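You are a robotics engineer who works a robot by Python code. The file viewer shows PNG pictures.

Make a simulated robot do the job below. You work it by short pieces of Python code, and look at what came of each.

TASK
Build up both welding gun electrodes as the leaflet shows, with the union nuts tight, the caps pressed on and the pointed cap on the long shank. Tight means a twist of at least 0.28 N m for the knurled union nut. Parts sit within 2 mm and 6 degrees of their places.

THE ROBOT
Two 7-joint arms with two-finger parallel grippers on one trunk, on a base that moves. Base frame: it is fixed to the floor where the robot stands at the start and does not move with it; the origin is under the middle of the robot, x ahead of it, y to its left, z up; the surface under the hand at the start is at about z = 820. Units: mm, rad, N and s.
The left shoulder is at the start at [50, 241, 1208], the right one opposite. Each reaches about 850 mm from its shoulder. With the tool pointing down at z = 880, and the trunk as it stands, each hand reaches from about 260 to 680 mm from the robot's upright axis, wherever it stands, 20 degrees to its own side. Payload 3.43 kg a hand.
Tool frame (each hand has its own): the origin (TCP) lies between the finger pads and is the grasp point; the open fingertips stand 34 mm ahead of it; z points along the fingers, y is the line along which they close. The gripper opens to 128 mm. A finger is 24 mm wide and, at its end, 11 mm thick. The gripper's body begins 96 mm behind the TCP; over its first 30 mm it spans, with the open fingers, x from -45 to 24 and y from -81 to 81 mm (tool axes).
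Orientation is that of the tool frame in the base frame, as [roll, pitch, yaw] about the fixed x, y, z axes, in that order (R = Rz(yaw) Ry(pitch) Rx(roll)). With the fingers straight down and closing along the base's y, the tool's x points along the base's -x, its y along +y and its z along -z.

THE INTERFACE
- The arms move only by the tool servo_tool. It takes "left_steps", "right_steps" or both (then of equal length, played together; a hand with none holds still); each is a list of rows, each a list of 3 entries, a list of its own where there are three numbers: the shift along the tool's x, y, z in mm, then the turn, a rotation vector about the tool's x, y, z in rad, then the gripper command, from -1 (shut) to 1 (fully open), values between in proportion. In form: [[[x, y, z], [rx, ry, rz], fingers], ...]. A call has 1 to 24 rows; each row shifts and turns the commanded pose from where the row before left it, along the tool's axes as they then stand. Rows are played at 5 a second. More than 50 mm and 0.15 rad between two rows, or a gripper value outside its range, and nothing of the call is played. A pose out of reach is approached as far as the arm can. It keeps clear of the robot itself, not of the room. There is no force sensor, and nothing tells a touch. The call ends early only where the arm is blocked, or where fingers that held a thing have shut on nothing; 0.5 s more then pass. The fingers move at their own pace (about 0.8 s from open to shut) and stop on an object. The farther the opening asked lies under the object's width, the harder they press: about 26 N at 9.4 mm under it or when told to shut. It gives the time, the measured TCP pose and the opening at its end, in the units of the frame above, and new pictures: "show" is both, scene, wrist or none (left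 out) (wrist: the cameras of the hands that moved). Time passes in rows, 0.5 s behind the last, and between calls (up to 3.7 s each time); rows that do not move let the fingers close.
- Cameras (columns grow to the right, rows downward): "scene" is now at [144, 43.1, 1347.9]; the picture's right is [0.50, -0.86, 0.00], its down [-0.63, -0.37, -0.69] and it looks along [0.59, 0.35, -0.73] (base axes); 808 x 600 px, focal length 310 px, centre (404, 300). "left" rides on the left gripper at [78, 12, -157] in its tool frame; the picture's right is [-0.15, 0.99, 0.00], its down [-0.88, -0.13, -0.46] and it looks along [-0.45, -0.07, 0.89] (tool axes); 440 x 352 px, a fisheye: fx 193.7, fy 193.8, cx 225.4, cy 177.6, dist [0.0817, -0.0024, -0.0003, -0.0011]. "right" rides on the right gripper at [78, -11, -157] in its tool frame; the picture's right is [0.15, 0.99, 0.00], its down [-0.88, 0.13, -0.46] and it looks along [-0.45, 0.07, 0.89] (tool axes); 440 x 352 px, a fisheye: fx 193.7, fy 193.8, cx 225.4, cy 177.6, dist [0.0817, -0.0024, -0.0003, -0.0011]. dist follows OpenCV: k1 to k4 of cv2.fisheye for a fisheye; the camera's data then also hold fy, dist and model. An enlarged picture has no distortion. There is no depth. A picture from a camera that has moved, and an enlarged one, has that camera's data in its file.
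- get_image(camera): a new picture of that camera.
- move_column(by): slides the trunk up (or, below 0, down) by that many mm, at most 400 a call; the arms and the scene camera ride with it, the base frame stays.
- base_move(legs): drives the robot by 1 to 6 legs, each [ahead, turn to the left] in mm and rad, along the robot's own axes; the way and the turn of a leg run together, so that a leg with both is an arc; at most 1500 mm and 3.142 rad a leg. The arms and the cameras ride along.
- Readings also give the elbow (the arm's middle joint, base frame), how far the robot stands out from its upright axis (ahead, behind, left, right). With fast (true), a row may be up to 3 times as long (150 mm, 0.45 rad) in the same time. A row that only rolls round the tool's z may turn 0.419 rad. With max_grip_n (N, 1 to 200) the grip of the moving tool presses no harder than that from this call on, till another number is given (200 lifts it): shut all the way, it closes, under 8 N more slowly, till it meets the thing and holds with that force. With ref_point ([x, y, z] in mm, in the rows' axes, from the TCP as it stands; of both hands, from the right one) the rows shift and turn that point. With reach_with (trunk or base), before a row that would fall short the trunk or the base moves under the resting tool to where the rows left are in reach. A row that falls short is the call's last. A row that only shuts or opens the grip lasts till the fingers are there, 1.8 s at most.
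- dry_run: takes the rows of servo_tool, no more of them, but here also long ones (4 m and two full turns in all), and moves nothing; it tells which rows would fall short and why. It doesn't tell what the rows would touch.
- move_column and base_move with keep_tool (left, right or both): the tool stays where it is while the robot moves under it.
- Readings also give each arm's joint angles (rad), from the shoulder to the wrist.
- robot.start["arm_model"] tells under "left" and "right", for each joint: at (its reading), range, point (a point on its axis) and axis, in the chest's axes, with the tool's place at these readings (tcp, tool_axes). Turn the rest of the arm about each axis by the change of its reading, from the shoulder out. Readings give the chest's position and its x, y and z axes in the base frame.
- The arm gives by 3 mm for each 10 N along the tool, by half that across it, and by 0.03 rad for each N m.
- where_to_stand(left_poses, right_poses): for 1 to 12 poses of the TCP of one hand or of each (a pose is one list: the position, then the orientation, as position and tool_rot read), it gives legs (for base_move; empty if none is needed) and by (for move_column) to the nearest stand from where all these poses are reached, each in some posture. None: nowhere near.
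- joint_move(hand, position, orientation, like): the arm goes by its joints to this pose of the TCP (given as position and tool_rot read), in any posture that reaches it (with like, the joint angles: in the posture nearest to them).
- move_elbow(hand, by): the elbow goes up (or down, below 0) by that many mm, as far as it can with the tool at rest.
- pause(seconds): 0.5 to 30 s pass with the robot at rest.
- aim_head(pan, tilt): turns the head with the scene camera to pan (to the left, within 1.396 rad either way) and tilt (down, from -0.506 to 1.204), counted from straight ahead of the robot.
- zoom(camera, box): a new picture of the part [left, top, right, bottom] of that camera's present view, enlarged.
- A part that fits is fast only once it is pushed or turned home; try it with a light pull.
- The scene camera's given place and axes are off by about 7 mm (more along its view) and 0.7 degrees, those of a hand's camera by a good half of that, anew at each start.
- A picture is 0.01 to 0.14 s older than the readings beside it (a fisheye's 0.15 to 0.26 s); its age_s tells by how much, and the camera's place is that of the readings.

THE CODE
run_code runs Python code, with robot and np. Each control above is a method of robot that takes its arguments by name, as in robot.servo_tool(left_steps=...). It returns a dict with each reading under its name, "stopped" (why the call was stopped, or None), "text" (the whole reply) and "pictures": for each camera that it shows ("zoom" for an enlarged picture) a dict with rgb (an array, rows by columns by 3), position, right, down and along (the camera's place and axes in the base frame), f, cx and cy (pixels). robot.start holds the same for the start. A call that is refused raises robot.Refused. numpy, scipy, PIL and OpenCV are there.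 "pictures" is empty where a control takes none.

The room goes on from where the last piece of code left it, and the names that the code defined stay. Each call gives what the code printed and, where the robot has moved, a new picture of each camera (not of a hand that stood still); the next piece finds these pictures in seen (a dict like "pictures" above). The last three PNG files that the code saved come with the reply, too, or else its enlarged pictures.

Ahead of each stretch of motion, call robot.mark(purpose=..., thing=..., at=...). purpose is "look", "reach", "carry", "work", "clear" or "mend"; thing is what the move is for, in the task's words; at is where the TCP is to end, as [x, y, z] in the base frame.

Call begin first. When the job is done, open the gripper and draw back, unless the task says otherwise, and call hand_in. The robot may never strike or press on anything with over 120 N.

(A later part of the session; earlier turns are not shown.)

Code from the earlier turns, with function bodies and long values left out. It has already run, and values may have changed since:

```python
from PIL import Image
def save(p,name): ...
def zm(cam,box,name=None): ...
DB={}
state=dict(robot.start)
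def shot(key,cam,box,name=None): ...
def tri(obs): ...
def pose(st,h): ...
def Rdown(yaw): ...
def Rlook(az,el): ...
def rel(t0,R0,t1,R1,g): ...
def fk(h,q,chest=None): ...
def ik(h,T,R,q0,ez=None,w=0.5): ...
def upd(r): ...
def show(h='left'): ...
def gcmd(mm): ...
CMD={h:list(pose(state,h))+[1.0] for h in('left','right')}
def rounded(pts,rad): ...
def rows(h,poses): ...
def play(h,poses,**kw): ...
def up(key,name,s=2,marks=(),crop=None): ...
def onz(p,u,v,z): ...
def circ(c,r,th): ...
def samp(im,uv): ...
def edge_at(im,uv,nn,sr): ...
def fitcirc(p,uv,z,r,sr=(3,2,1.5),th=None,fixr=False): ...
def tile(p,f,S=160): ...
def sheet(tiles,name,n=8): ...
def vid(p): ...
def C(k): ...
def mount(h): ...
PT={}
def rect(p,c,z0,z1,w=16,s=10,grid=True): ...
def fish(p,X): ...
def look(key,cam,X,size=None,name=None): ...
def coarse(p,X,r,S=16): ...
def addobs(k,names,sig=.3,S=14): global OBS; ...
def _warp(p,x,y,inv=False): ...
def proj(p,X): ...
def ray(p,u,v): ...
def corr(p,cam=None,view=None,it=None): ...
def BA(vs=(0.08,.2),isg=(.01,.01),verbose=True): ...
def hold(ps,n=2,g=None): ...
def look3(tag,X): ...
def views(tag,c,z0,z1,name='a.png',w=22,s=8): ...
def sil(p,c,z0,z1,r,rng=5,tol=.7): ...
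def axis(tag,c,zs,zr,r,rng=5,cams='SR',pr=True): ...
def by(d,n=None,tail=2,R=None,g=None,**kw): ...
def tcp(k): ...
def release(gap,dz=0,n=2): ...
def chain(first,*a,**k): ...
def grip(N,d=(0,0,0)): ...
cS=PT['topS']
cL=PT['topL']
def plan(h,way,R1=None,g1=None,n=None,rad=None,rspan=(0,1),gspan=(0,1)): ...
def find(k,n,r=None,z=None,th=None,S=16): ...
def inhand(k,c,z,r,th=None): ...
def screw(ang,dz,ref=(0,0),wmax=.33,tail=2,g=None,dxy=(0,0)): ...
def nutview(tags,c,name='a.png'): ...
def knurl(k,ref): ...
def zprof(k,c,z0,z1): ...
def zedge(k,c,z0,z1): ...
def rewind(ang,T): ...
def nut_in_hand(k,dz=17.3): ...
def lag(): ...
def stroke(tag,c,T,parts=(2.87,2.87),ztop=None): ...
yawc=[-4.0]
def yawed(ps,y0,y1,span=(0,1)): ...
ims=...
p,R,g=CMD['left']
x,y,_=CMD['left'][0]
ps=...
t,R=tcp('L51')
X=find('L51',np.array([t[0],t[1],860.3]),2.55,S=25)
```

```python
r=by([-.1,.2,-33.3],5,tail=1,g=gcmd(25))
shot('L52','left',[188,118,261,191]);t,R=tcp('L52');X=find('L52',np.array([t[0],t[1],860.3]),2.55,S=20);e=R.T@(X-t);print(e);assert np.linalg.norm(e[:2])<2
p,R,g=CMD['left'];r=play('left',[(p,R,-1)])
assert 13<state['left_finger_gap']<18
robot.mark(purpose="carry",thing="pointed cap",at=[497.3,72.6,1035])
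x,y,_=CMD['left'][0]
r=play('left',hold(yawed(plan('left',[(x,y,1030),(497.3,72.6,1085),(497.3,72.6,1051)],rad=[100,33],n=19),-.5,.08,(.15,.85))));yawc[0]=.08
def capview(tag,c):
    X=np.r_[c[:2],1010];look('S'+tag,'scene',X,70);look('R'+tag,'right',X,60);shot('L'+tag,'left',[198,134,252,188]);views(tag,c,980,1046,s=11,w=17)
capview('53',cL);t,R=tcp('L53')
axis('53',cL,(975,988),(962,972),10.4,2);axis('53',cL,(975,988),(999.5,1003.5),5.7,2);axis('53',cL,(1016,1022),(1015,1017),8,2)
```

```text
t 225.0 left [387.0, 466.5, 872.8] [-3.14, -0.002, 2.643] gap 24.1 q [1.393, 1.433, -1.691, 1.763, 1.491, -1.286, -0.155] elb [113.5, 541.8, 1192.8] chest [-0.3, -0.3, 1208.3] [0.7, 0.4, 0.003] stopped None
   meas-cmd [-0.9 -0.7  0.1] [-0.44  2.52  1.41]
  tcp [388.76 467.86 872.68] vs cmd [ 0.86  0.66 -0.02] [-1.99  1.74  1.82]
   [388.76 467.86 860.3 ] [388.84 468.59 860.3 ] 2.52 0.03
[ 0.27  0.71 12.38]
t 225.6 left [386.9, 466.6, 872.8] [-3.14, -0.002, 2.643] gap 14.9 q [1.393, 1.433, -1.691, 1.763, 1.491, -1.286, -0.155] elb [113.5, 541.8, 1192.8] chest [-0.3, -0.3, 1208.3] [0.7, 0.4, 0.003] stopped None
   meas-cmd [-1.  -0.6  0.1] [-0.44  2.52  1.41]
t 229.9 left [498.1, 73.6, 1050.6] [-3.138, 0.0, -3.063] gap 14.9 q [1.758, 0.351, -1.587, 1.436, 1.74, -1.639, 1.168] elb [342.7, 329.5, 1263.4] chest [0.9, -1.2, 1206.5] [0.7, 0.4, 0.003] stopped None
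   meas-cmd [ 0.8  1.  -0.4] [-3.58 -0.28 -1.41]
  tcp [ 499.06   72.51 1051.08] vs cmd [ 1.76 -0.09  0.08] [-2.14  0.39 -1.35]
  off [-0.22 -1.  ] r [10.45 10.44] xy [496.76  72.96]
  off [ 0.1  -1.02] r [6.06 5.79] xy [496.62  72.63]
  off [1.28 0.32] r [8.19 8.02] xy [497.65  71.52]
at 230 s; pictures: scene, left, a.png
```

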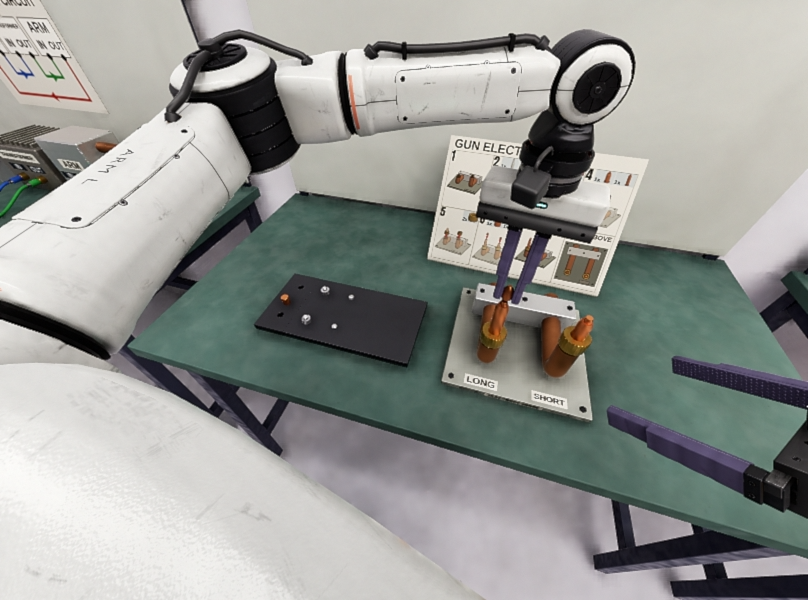

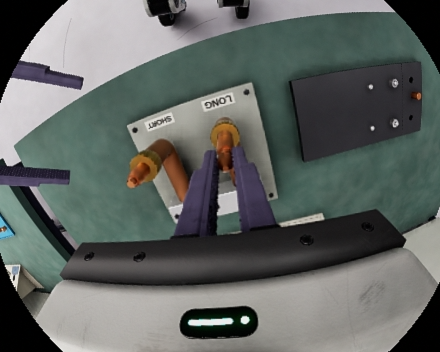

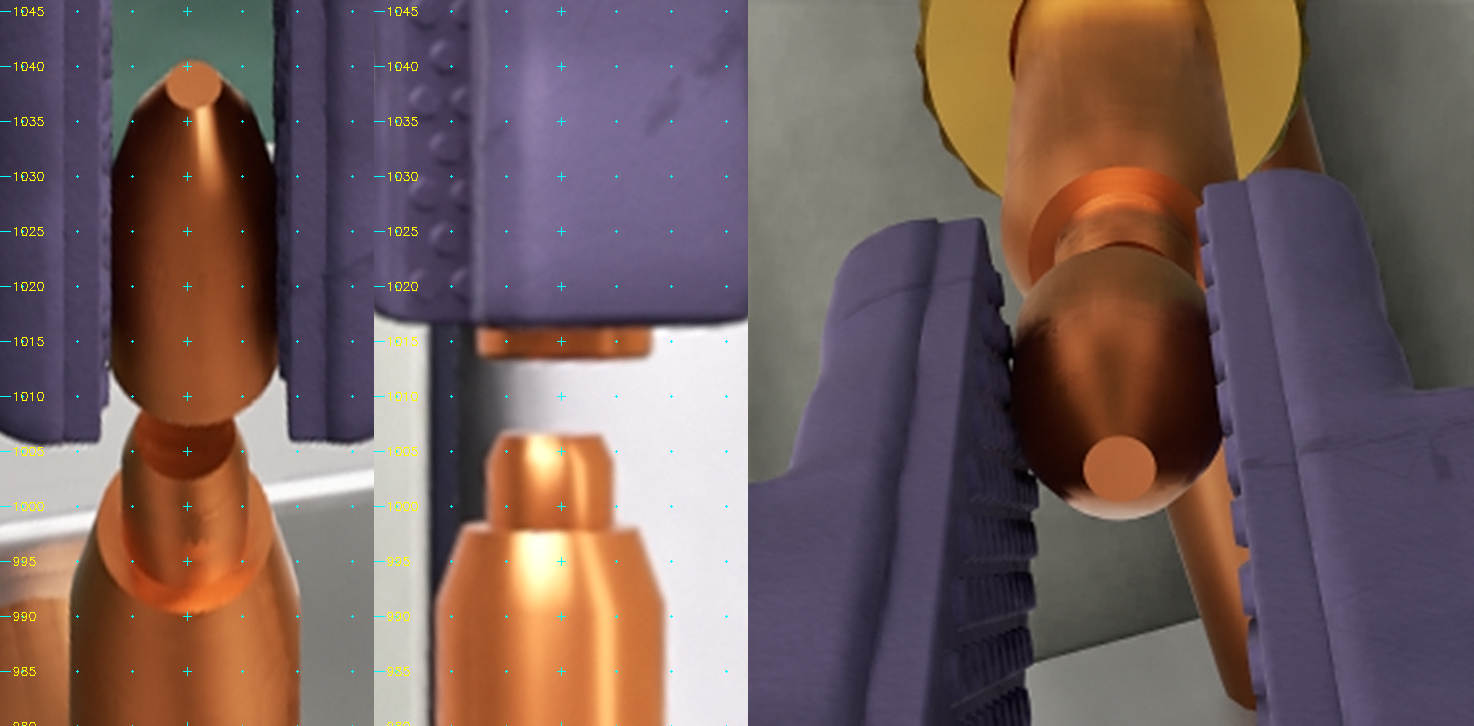

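```python
r=by([-1.15,.65,-5.5],3)
capview('54',cL);tcp('L54')
print([sil(C('R54'),cL,*z,rr,2)[:2] for z,rr in(((999.5,1003.5),5.7),((1009,1010.8),8))],sil(C('S54'),cL,975,988,10.4,2)[:2])
X=find('S54',np.r_[cL[:2],1032.5],2.55,S=12);print((X[:2]-cL[:2])@rect(C('S54'),cL,0,1)[1])
```

```text
t 231.0 left [496.2, 74.1, 1046.6] [-3.138, 0.0, -3.063] gap 14.9 q [1.751, 0.358, -1.59, 1.449, 1.733, -1.632, 1.175] elb [345.7, 330.5, 1259.4] chest [0.9, -1.2, 1206.5] [0.7, 0.4, 0.003] stopped None
   meas-cmd [0.05 0.85 1.1 ] [-3.58 -0.28 -1.41]
  tcp [ 495.82   73.42 1046.15] vs cmd [-0.33  0.17  0.65] [-1.94  0.63 -1.47]
[(np.float64(-1.0755656626001007), np.float64(5.791438471758713)), (np.float64(-1.3261641708038927), np.float64(7.933262607336955))] (np.float64(-0.2102420828142577), np.float64(10.447277351479011))
   [ 497.76   72.81 1032.5 ] [ 497.48   73.   1032.5 ] 2.54 0.1
-0.20946853641341653
at 231 s; pictures: scene, left, a.png
```

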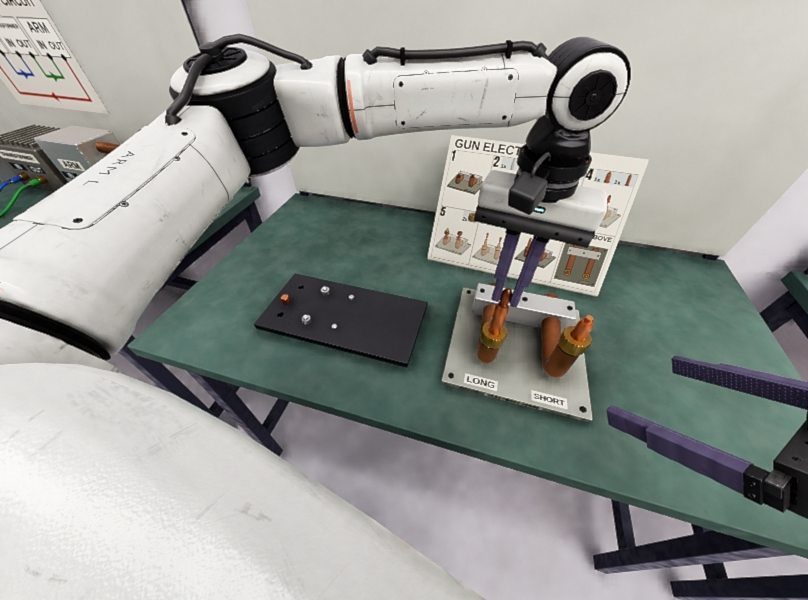

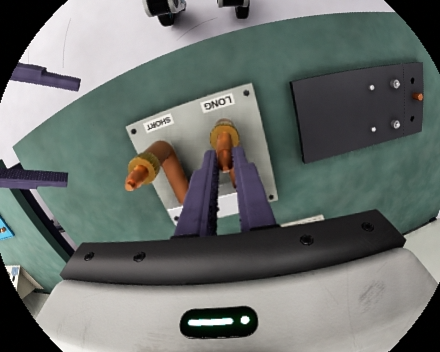

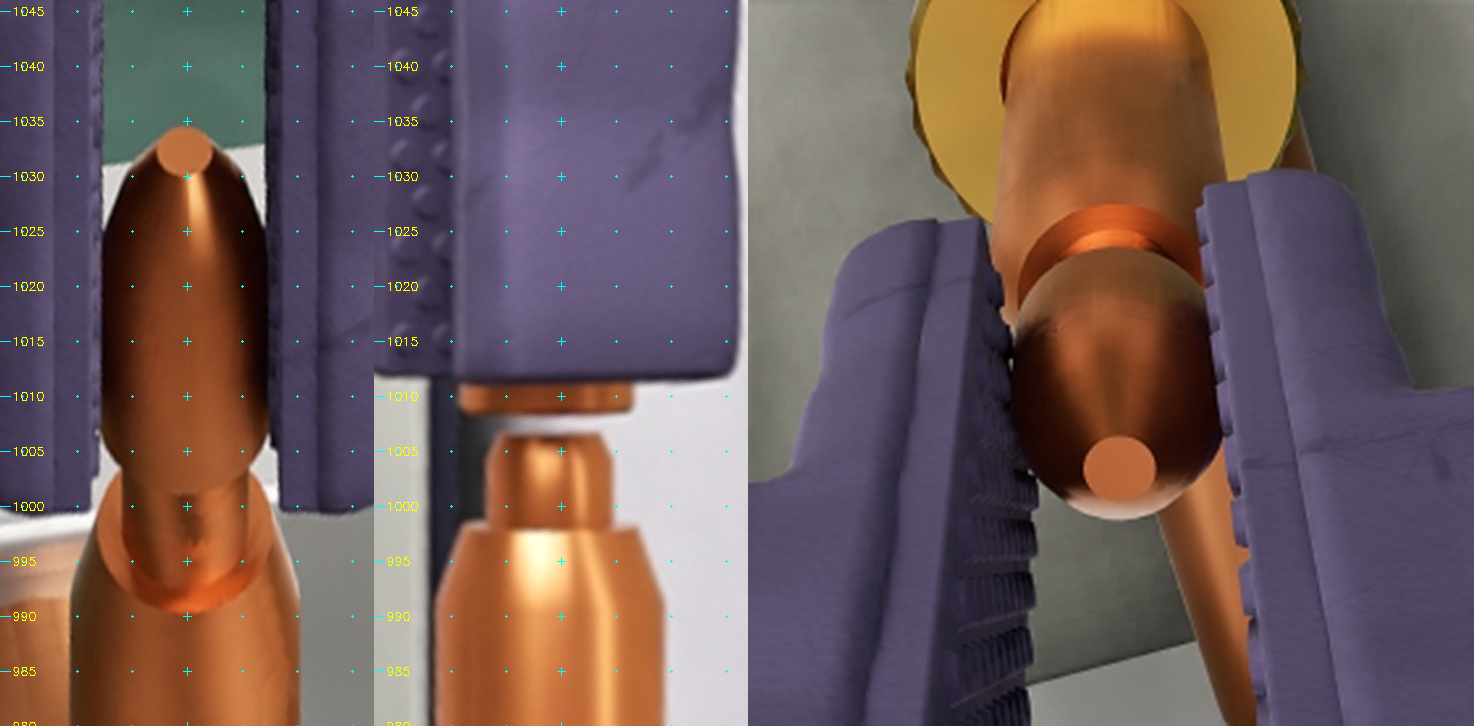

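```python
robot.mark(purpose="work",thing="pointed cap",at=[496.4,73.2,1029.5])
r=by([.25,0,-16],7,tail=1)
capview('55',cL);tcp('L55');
```

```text
t 232.7 left [497.4, 73.9, 1036.7] [-3.141, 0.004, -3.063] gap 14.9 q [1.731, 0.36, -1.595, 1.456, 1.714, -1.614, 1.176] elb [342.9, 329.6, 1254.9] chest [-1.7, -0.2, 1206.1] [0.7, 0.4, 0.003] stopped None
   meas-cmd [1.   0.65 7.2 ] [-0.27 -4.03 -1.41]
  tcp [ 496.78   72.85 1036.92] vs cmd [ 0.38 -0.4   7.42] [-3.63 -4.13 -0.39]
at 233 s; pictures: scene, left, a.png
```

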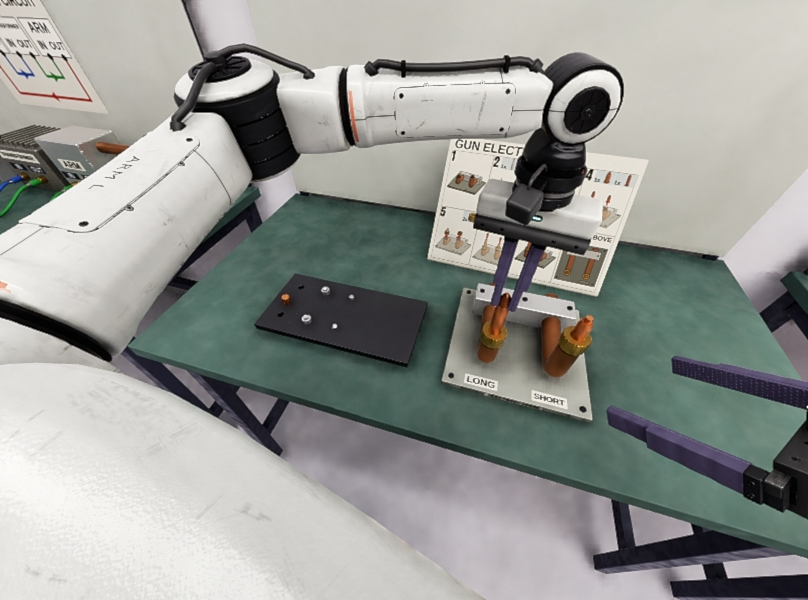

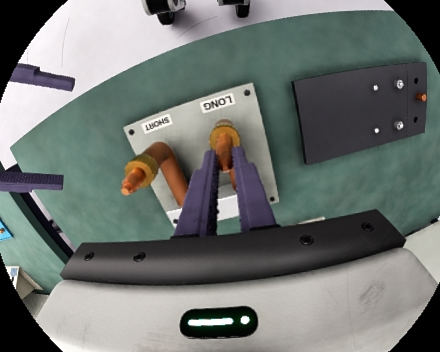

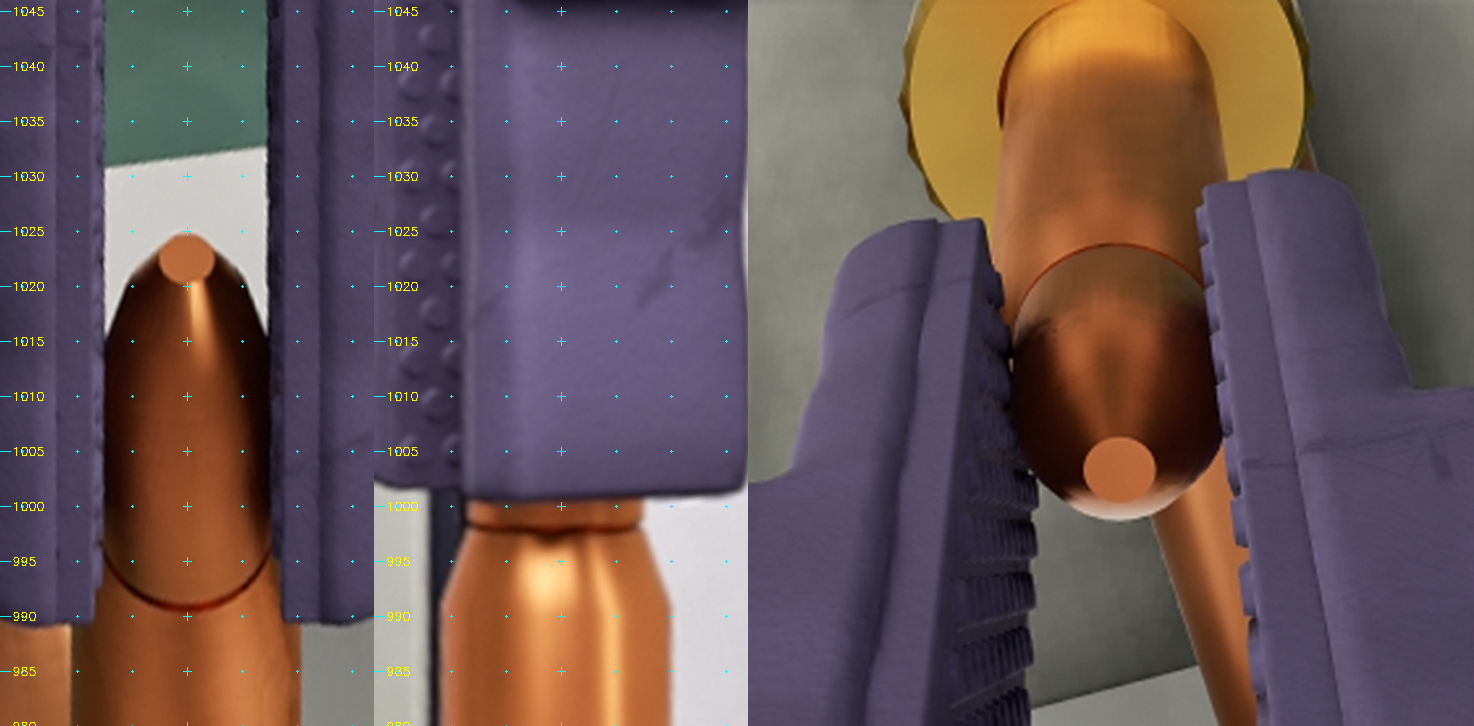

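```python
r=by([0,0,-3.5],2,tail=1)
capview('56',cL);tcp('L56')
t56=DB['L56']['position'][2]-156.3
r=by([0,0,t56-.5+2.2-CMD['left'][0][2]],4,tail=1)
capview('57',cL);tcp('L57')
Image.fromarray(np.vstack([np.hstack([rect(C(c_+k),cL,986,1006,13,18,False)[0] for k in('55','56','57')]) for c_ in'RS'])).save('b.png')
```

```text
t 233.5 left [497.8, 73.3, 1034.0] [-3.137, 0.007, -3.063] gap 15.2 q [1.726, 0.361, -1.597, 1.459, 1.709, -1.611, 1.178] elb [342.7, 332.9, 1250.6] chest [-1.8, -0.2, 1206.0] [0.7, 0.4, 0.003] stopped None
   meas-cmd [1.4  0.05 8.  ] [-4.02 -7.34 -1.42]
  tcp [ 496.69   73.3  1034.08] vs cmd [0.29 0.05 8.08] [-2.97 -4.91 -1.13]
t 234.6 left [497.9, 73.3, 1033.9] [-3.138, -0.001, -3.062] gap 14.8 q [1.726, 0.361, -1.593, 1.459, 1.712, -1.616, 1.178] elb [342.7, 332.9, 1250.6] chest [0.3, 0.3, 1208.0] [0.7, 0.4, 0.003] stopped None
   meas-cmd [ 1.5   0.05 -1.5 ] [-3.66  0.71 -0.41]
  tcp [ 497.13   73.55 1034.36] vs cmd [ 0.73  0.3  -1.04] [-2.88  0.57 -3.08]
at 235 s; pictures: scene, a.png, b.png
```

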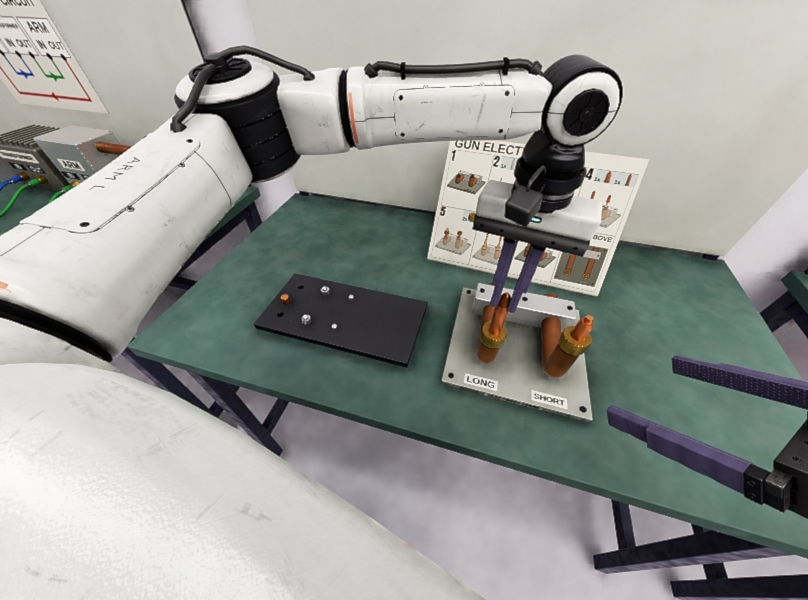

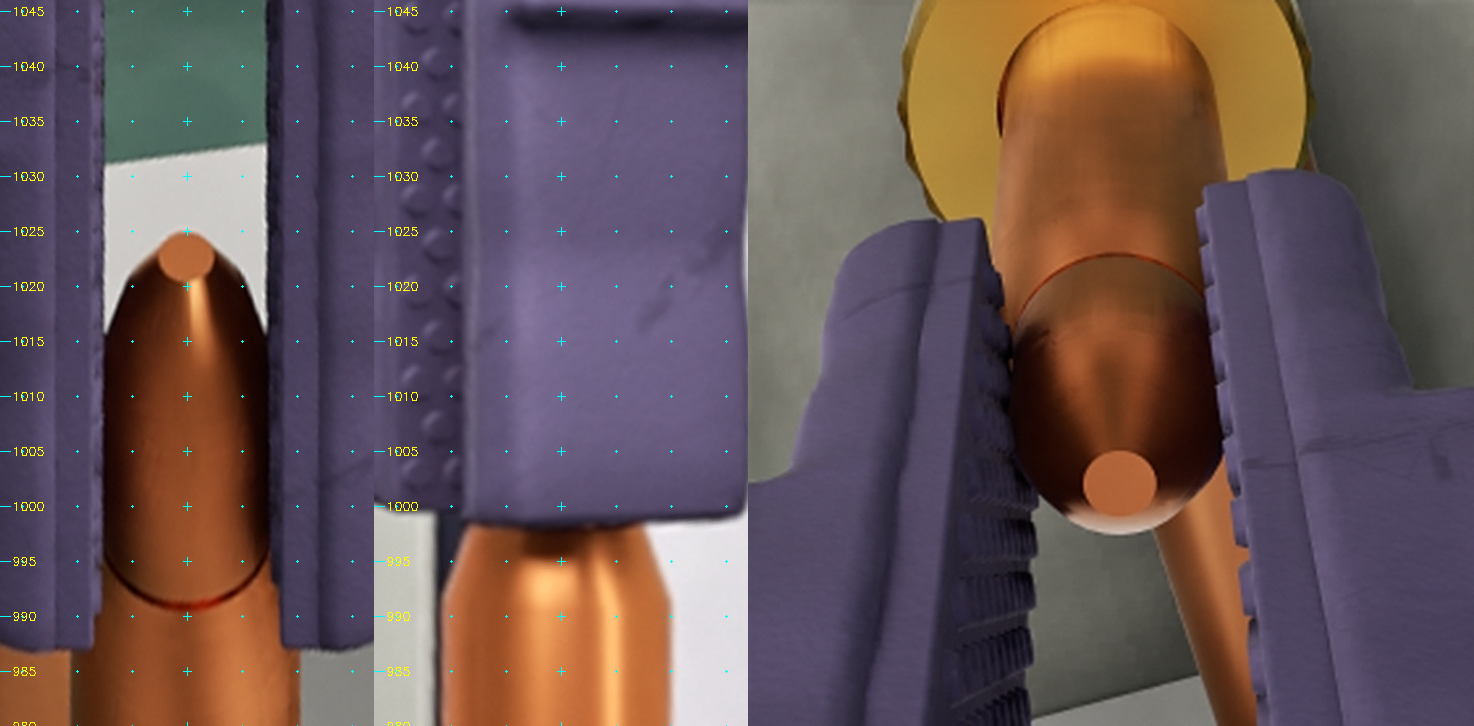

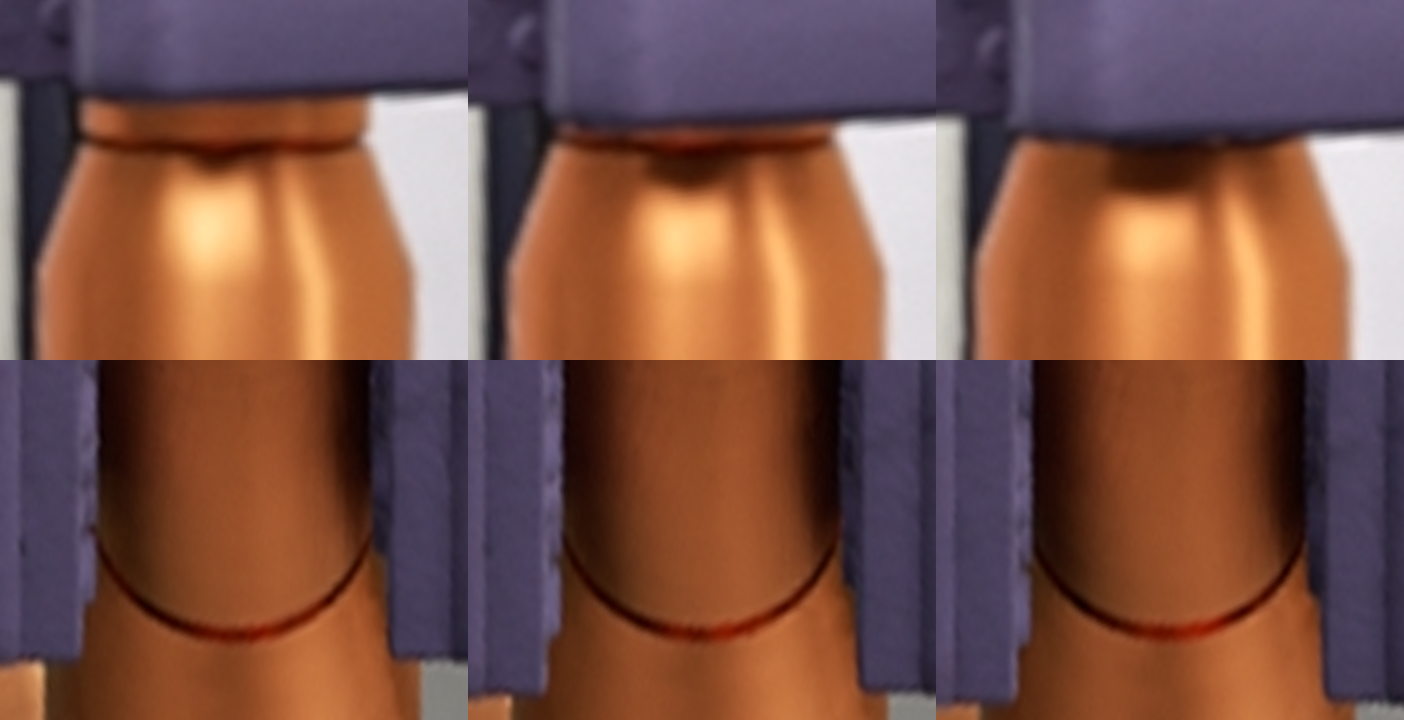

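```python
r=by([0,0,1.3],2,tail=1)
capview('58',cL);tcp('L58')
Image.fromarray(np.vstack([np.hstack([rect(C(c_+k),cL,986,1006,13,18,False)[0] for k in('56','57','58')]) for c_ in'RS'])).save('a.png')
```

```text
t 235.3 left [498.0, 73.3, 1033.9] [-3.14, -0.001, -3.062] gap 14.8 q [1.726, 0.36, -1.593, 1.457, 1.714, -1.616, 1.176] elb [342.7, 332.9, 1250.6] chest [0.4, 0.3, 1208.1] [0.7, 0.4, 0.003] stopped None
   meas-cmd [ 1.6   0.05 -2.8 ] [-1.67  0.87 -0.41]
  tcp [ 497.17   73.57 1034.38] vs cmd [ 0.77  0.32 -2.32] [-2.79  1.64 -3.06]
at 235 s; pictures: scene, a.png
```

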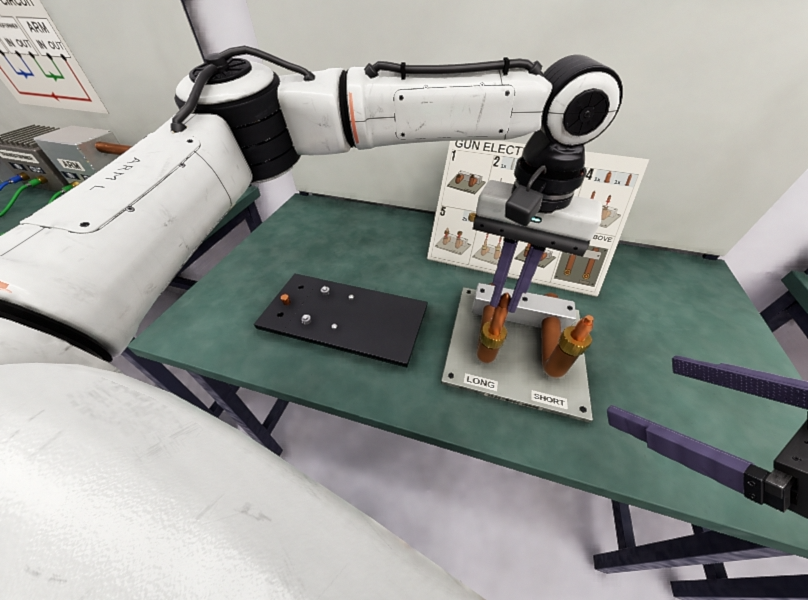

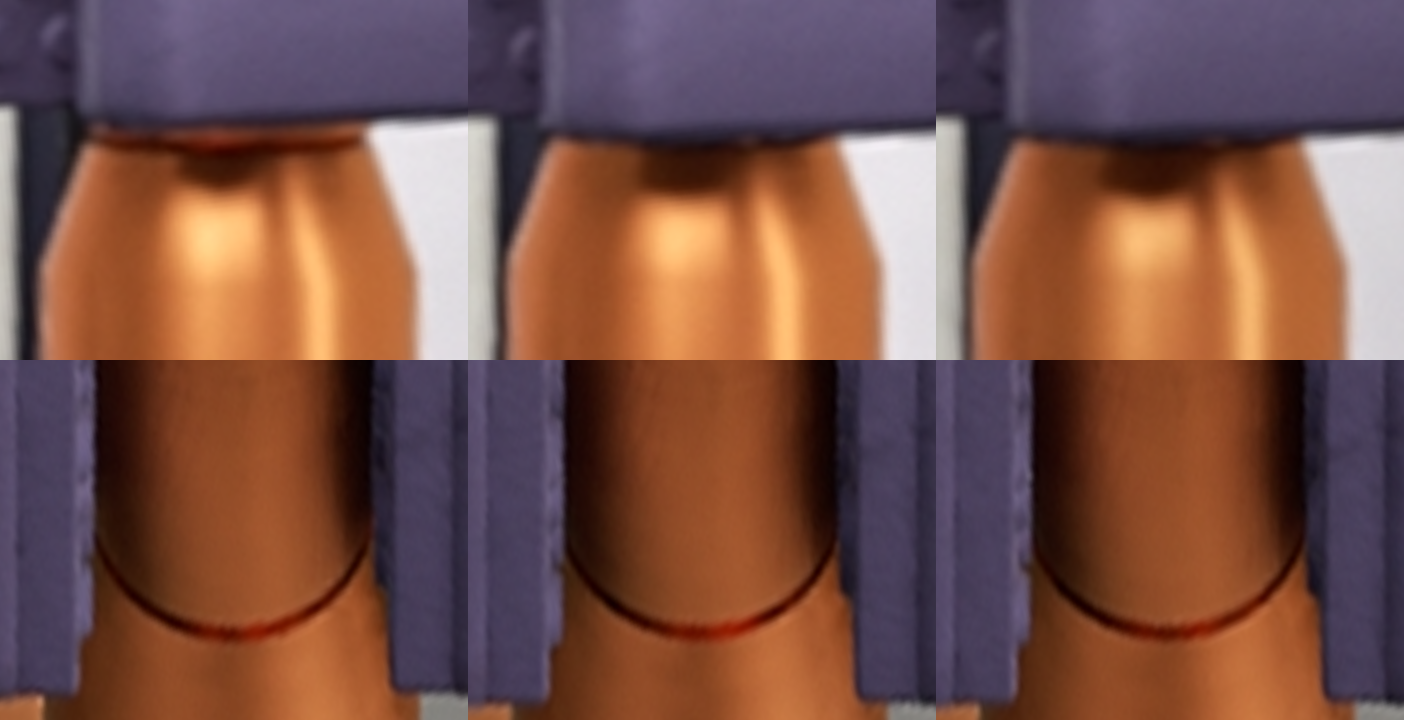

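```python
robot.mark(purpose="clear",thing="pointed cap",at=[496.6,73.3,1035])
r=play('left',release(30,-1.5,1))
robot.mark(purpose="reach",thing="flat cap",at=[427.6,512.3,873])
x,y,_=CMD['left'][0]
r=play('left',hold(yawed(plan('left',[(x,y,1108),(427.6,512.3,985),(427.6,512.3,903)],rad=[38,50],n=20),.08,-.22,(.15,.8))));yawc[0]=-.22
shot('L59','left',[188,112,261,185]);t,R=tcp('L59');X=find('L59',np.array([t[0],t[1],856.2]),7.2,S=25);print(R.T@(X-t),X-t)
look('S59','scene',cL+[0,0,55]);look('R59','right',cL+[0,0,50]);views('59',cL,900,1030,s=6,w=26)
```

```text
t 236.3 left [497.4, 73.9, 1036.2] [-3.138, -0.001, -3.062] gap 29.9 q [1.73, 0.36, -1.592, 1.454, 1.716, -1.62, 1.175] elb [341.9, 330.5, 1256.2] chest [-0.2, 0.3, 1208.2] [0.7, 0.4, 0.003] stopped None
   meas-cmd [1.   0.65 1.  ] [-3.66  0.71 -0.41]
t 240.7 left [428.3, 511.9, 904.1] [-3.138, 0.004, 2.928] gap 29.9 q [1.454, 1.358, -1.648, 1.517, 1.559, -1.375, -0.054] elb [134.7, 539.8, 1198.4] chest [0.7, -0.2, 1208.0] [0.7, 0.4, 0.003] stopped None
   meas-cmd [ 0.7 -0.4  1.1] [-4.37 -3.13  6.4 ]
  tcp [428.4  512.64 902.95] vs cmd [ 0.8   0.34 -0.05] [-3.43 -0.95  6.99]
   [428.4  512.64 856.2 ] [426.26 513.06 856.2 ] 7.18 0.1
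[ 2.25  0.11 46.75] [ -2.14   0.42 -46.75]
at 241 s; pictures: scene, left, a.png
```

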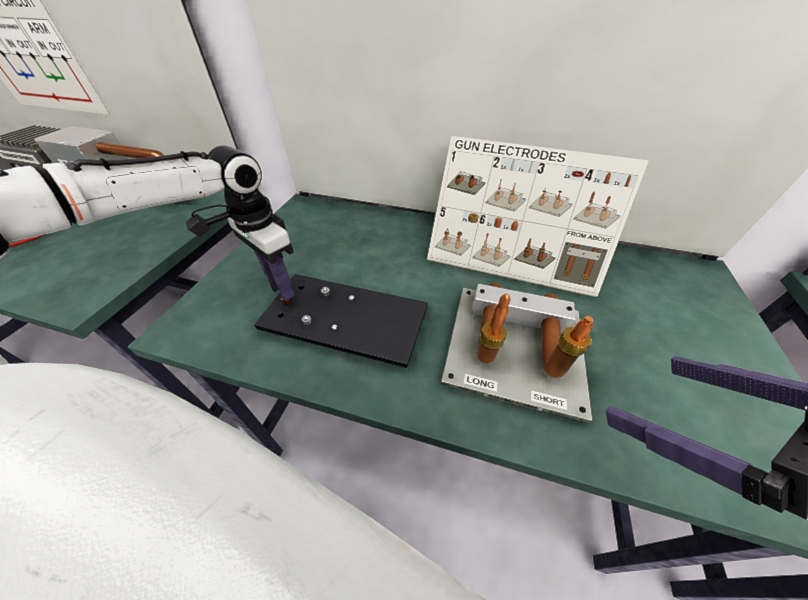

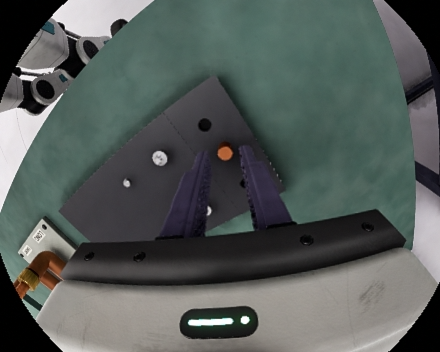

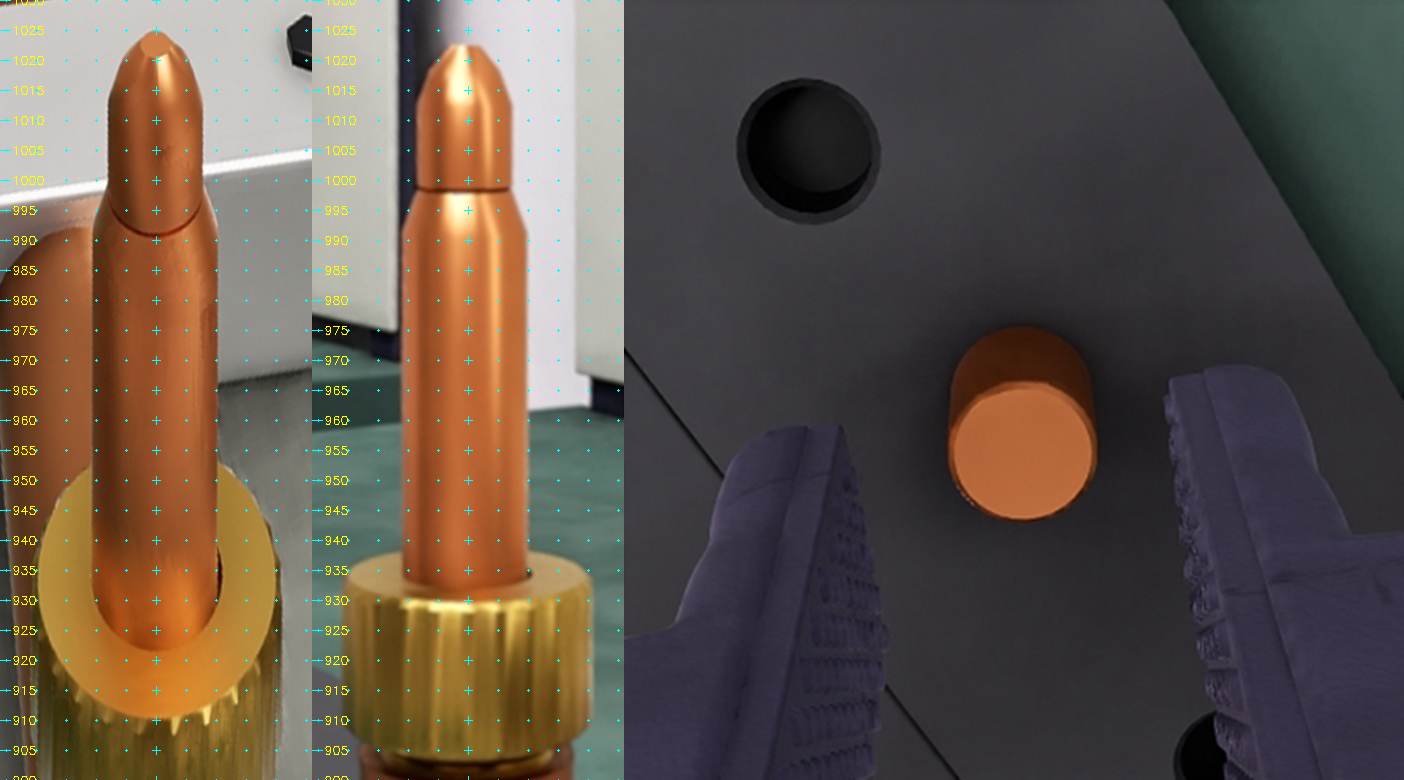

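```python
r=by([-1.4,.7,-29.7],5,tail=1,g=gcmd(25))
shot('L60','left',[188,118,261,191]);t,R=tcp('L60');X=find('L60',np.array([t[0],t[1],856.2]),7.2,S=20);e=R.T@(X-t);print(e);assert np.linalg.norm(e[:2])<2.2
p,R,g=CMD['left'];r=play('left',[(p,R,-1)])
assert 13<state['left_finger_gap']<18
robot.mark(purpose="carry",thing="flat cap",at=[525,-44.5,1036])
x,y,_=CMD['left'][0]
r=play('left',hold(plan('left',[(x,y,1040),(525,-44.5,1096),(525,-44.5,1051)],rad=[100,35],n=22)))
capview('61',cS);t,R=tcp('L61')
def capoff(tag,c,zb,h,rt):
    a=sil(C('R'+tag),c,999.5,1003.5,5.7,2);b=sil(C('R'+tag),c,zb+.6,zb+2.2,8,3);s=sil(C('S'+tag),c,978,988,10.4,2)
    X=find('S'+tag,np.r_[c[:2],zb+h],rt,S=14);o=(X[:2]-c[:2])@s[2]
    d=np.linalg.solve([s[2],a[2]],[s[0]-o,a[0]-b[0]]);print(a[:2],b[:2],s[:2],o,'move',d);return d
d=capoff('61',cS,1013.6,20,7.2)
```

```text
t 242.0 left [426.3, 512.8, 874.6] [-3.139, 0.002, 2.925] gap 25.0 q [1.457, 1.34, -1.745, 1.496, 1.569, -1.285, -0.058] elb [138.8, 538.6, 1194.6] chest [0.8, -0.2, 1207.7] [0.7, 0.4, 0.003] stopped None
   meas-cmd [ 0.1 -0.2  1.3] [-2.96 -1.39  3.4 ]
  tcp [426.34 513.05 873.72] vs cmd [0.14 0.05 0.42] [-1.64 -1.32  6.11]
   [426.34 513.05 856.2 ] [426.19 512.79 856.2 ] 7.09 0.06
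[ 0.12 -0.26 17.52]
t 242.8 left [425.9, 513.0, 873.6] [-3.141, 0.002, 2.925] gap 15.1 q [1.456, 1.342, -1.744, 1.496, 1.569, -1.283, -0.059] elb [136.3, 540.2, 1195.1] chest [0.7, -0.2, 1207.7] [0.7, 0.4, 0.003] stopped None
   meas-cmd [-0.3  0.   0.3] [-1.01 -1.82  3.41]
t 247.7 left [527.0, -44.0, 1052.3] [-3.141, 0.002, 2.925] gap 15.1 q [1.733, -0.065, -1.562, 0.953, 1.705, -1.66, 0.81] elb [355.3, 199.5, 1255.5] chest [-0.1, -0.7, 1207.9] [0.7, 0.4, 0.003] stopped None
   meas-cmd [2.  0.5 1.3] [-1.01 -1.82  3.41]
  tcp [ 525.15  -43.59 1053.16] vs cmd [0.15 0.91 2.16] [-2.47 -0.11  5.99]
   [ 524.94  -44.1  1033.6 ] [ 527.11  -44.67 1033.6 ] 7.19 0.09
(np.float64(0.21371110766419532), np.float64(5.678725462820363)) (np.float64(2.7493849480988772), np.float64(7.813859826899156)) (np.float64(0.34628906486943656), np.float64(10.321134688188577)) 0.0498658903482873 move [-2.75  0.35]
at 248 s; pictures: scene, left, a.png
```

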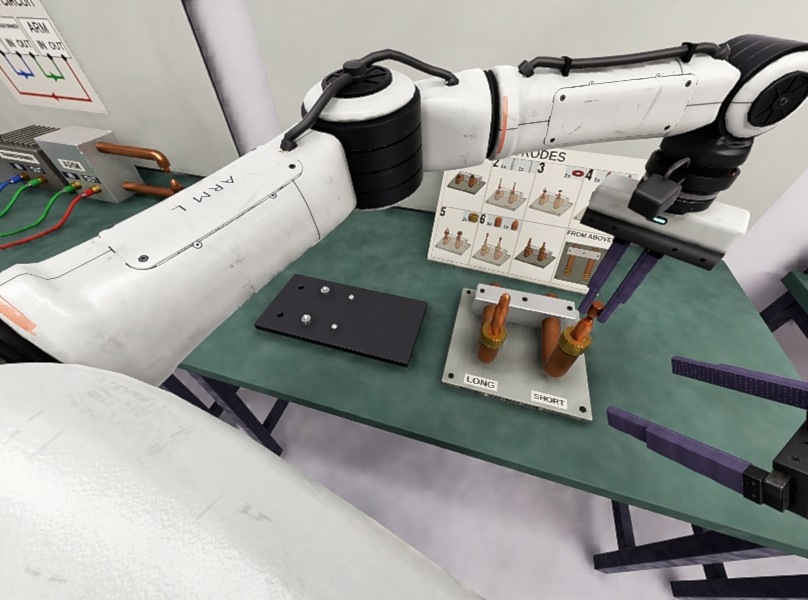

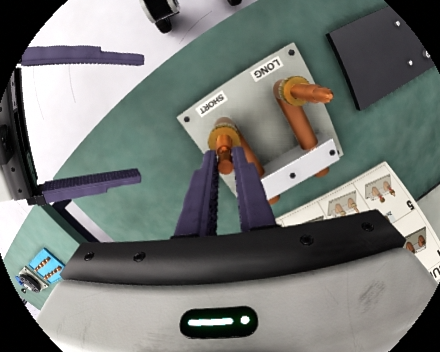

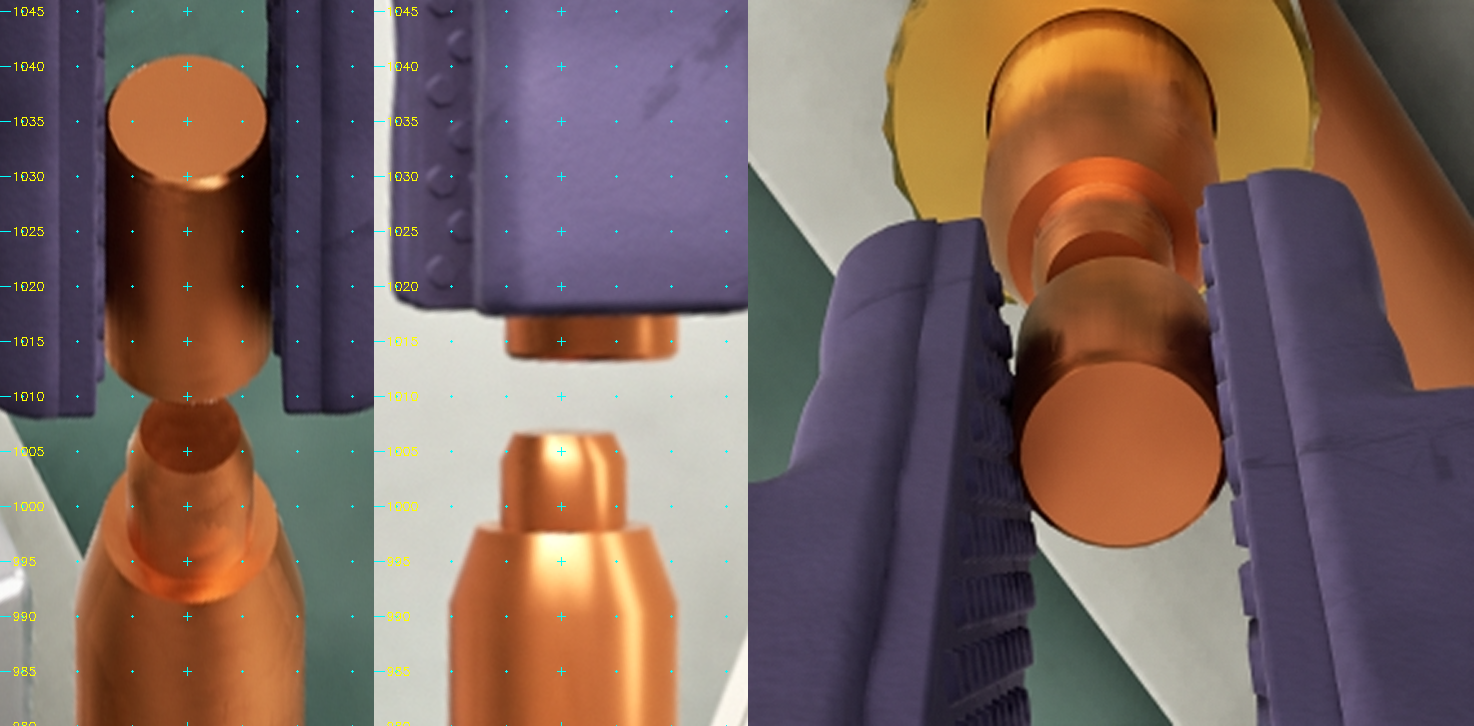

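```python
r=by([-2.6,.35,-5.3],3)
capview('62',cS);tcp('L62');zb=zedge('R62',cS,1007.4,1010.3);print(zb)
d=capoff('62',cS,zb,20,7.2)
if np.linalg.norm(d)<.8:
    robot.mark(purpose="work",thing="flat cap",at=[522.4,-44.2,1029])
    p=CMD['left'][0]
    r=play('left',hold(plan('left',[p+[*d,-3],p+[*d,-(zb-998)-6.8]],n=7,rad=[1]),1))
    capview('63',cS);tcp('L63')
```

```text
t 248.8 left [523.1, -45.3, 1046.8] [-3.139, 0.002, 2.928] gap 15.1 q [1.724, -0.056, -1.564, 0.977, 1.7, -1.653, 0.824] elb [355.2, 204.6, 1253.0] chest [-0.1, -0.7, 1207.9] [0.7, 0.4, 0.003] stopped None
   meas-cmd [ 0.7  -1.15  1.1 ] [-2.96 -1.4   6.4 ]
  tcp [ 523.54  -43.54 1047.1 ] vs cmd [1.14 0.61 1.4 ] [-3.1   0.97  8.  ]
1007.6711258186685
   [ 524.94  -44.1  1027.67] [ 524.97  -44.69 1027.67] 7.2 0.08
(np.float64(0.23401271993219064), np.float64(5.672503629387675)) (np.float64(0.044824470972532726), np.float64(7.868187103699839)) (np.float64(0.2289541248183129), np.float64(10.322256337684248)) 0.5596514725453923 move [0.37 0.25]
t 250.5 left [524.0, -43.2, 1037.6] [-3.138, 0.01, 2.928] gap 15.1 q [1.716, -0.047, -1.59, 0.997, 1.702, -1.618, 0.831] elb [356.4, 205.9, 1251.7] chest [-1.0, -0.1, 1209.4] [0.7, 0.4, 0.003] stopped None
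   meas-cmd [1.23 0.7  8.37] [-5.66 -8.99  6.39]
  tcp [ 523.38  -43.97 1037.5 ] vs cmd [ 0.61 -0.07  8.27] [-6.35 -6.07  6.28]
at 251 s; pictures: scene, left, a.png
```

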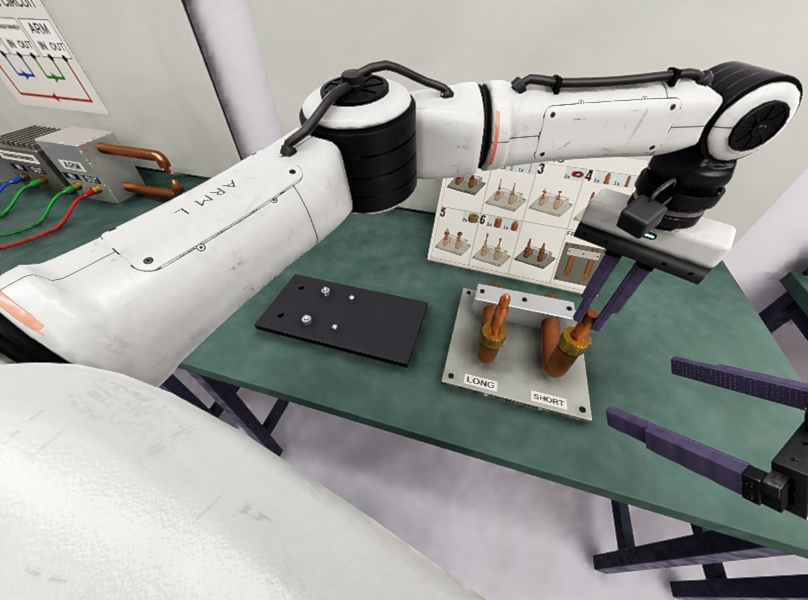

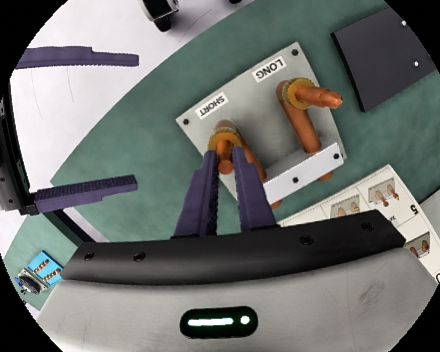

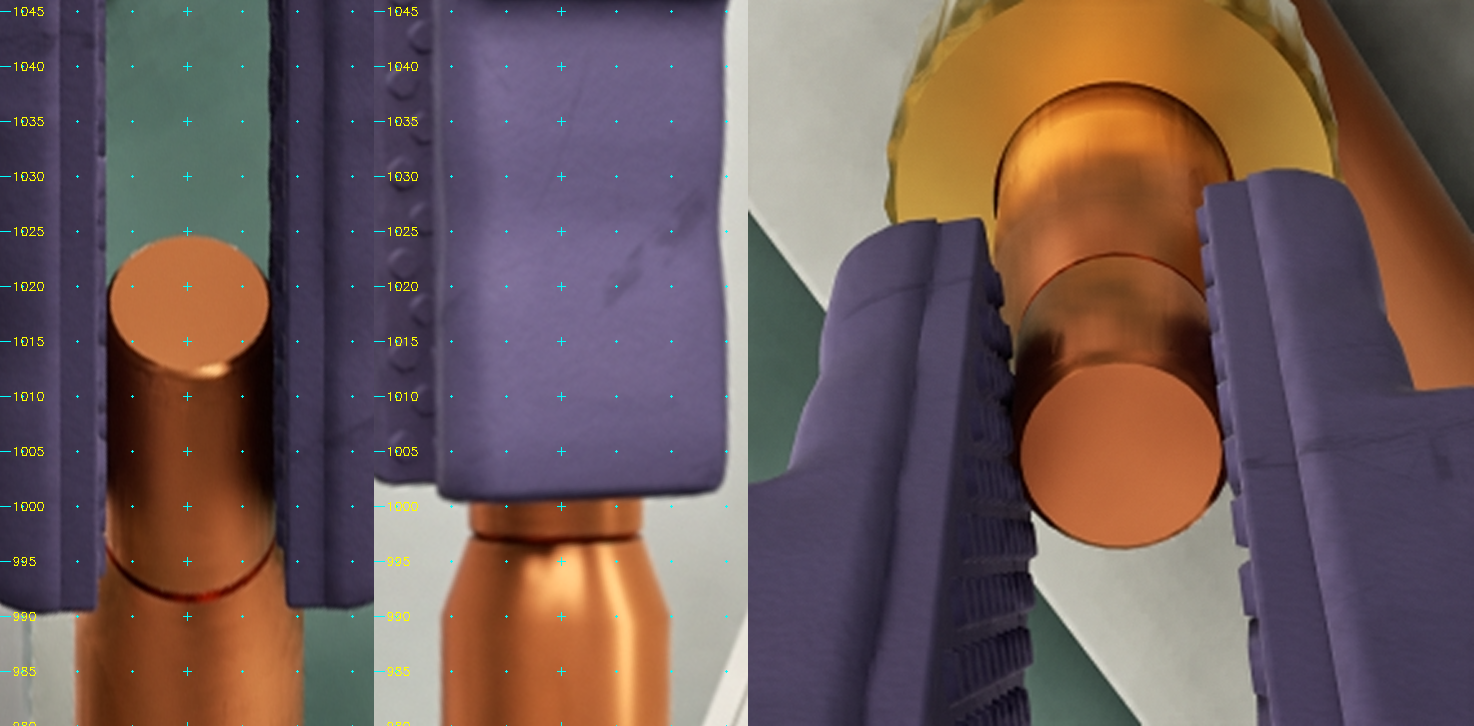

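```python
r=by([0,0,1039.7-CMD['left'][0][2]],5,tail=1)
capview('64',cS);tcp('L64');
```

```text
t 251.8 left [524.3, -43.3, 1037.6] [-3.139, 0.0, 2.927] gap 15.1 q [1.716, -0.052, -1.587, 0.986, 1.705, -1.63, 0.826] elb [355.0, 203.7, 1252.5] chest [-0.1, 0.3, 1209.7] [0.7, 0.4, 0.003] stopped None
   meas-cmd [ 1.53  0.6  -2.1 ] [-2.53  0.56  5.41]
  tcp [ 524.57  -44.25 1037.31] vs cmd [ 1.8  -0.35 -2.39] [-0.83  1.35  4.41]
at 252 s; pictures: scene, a.png
```

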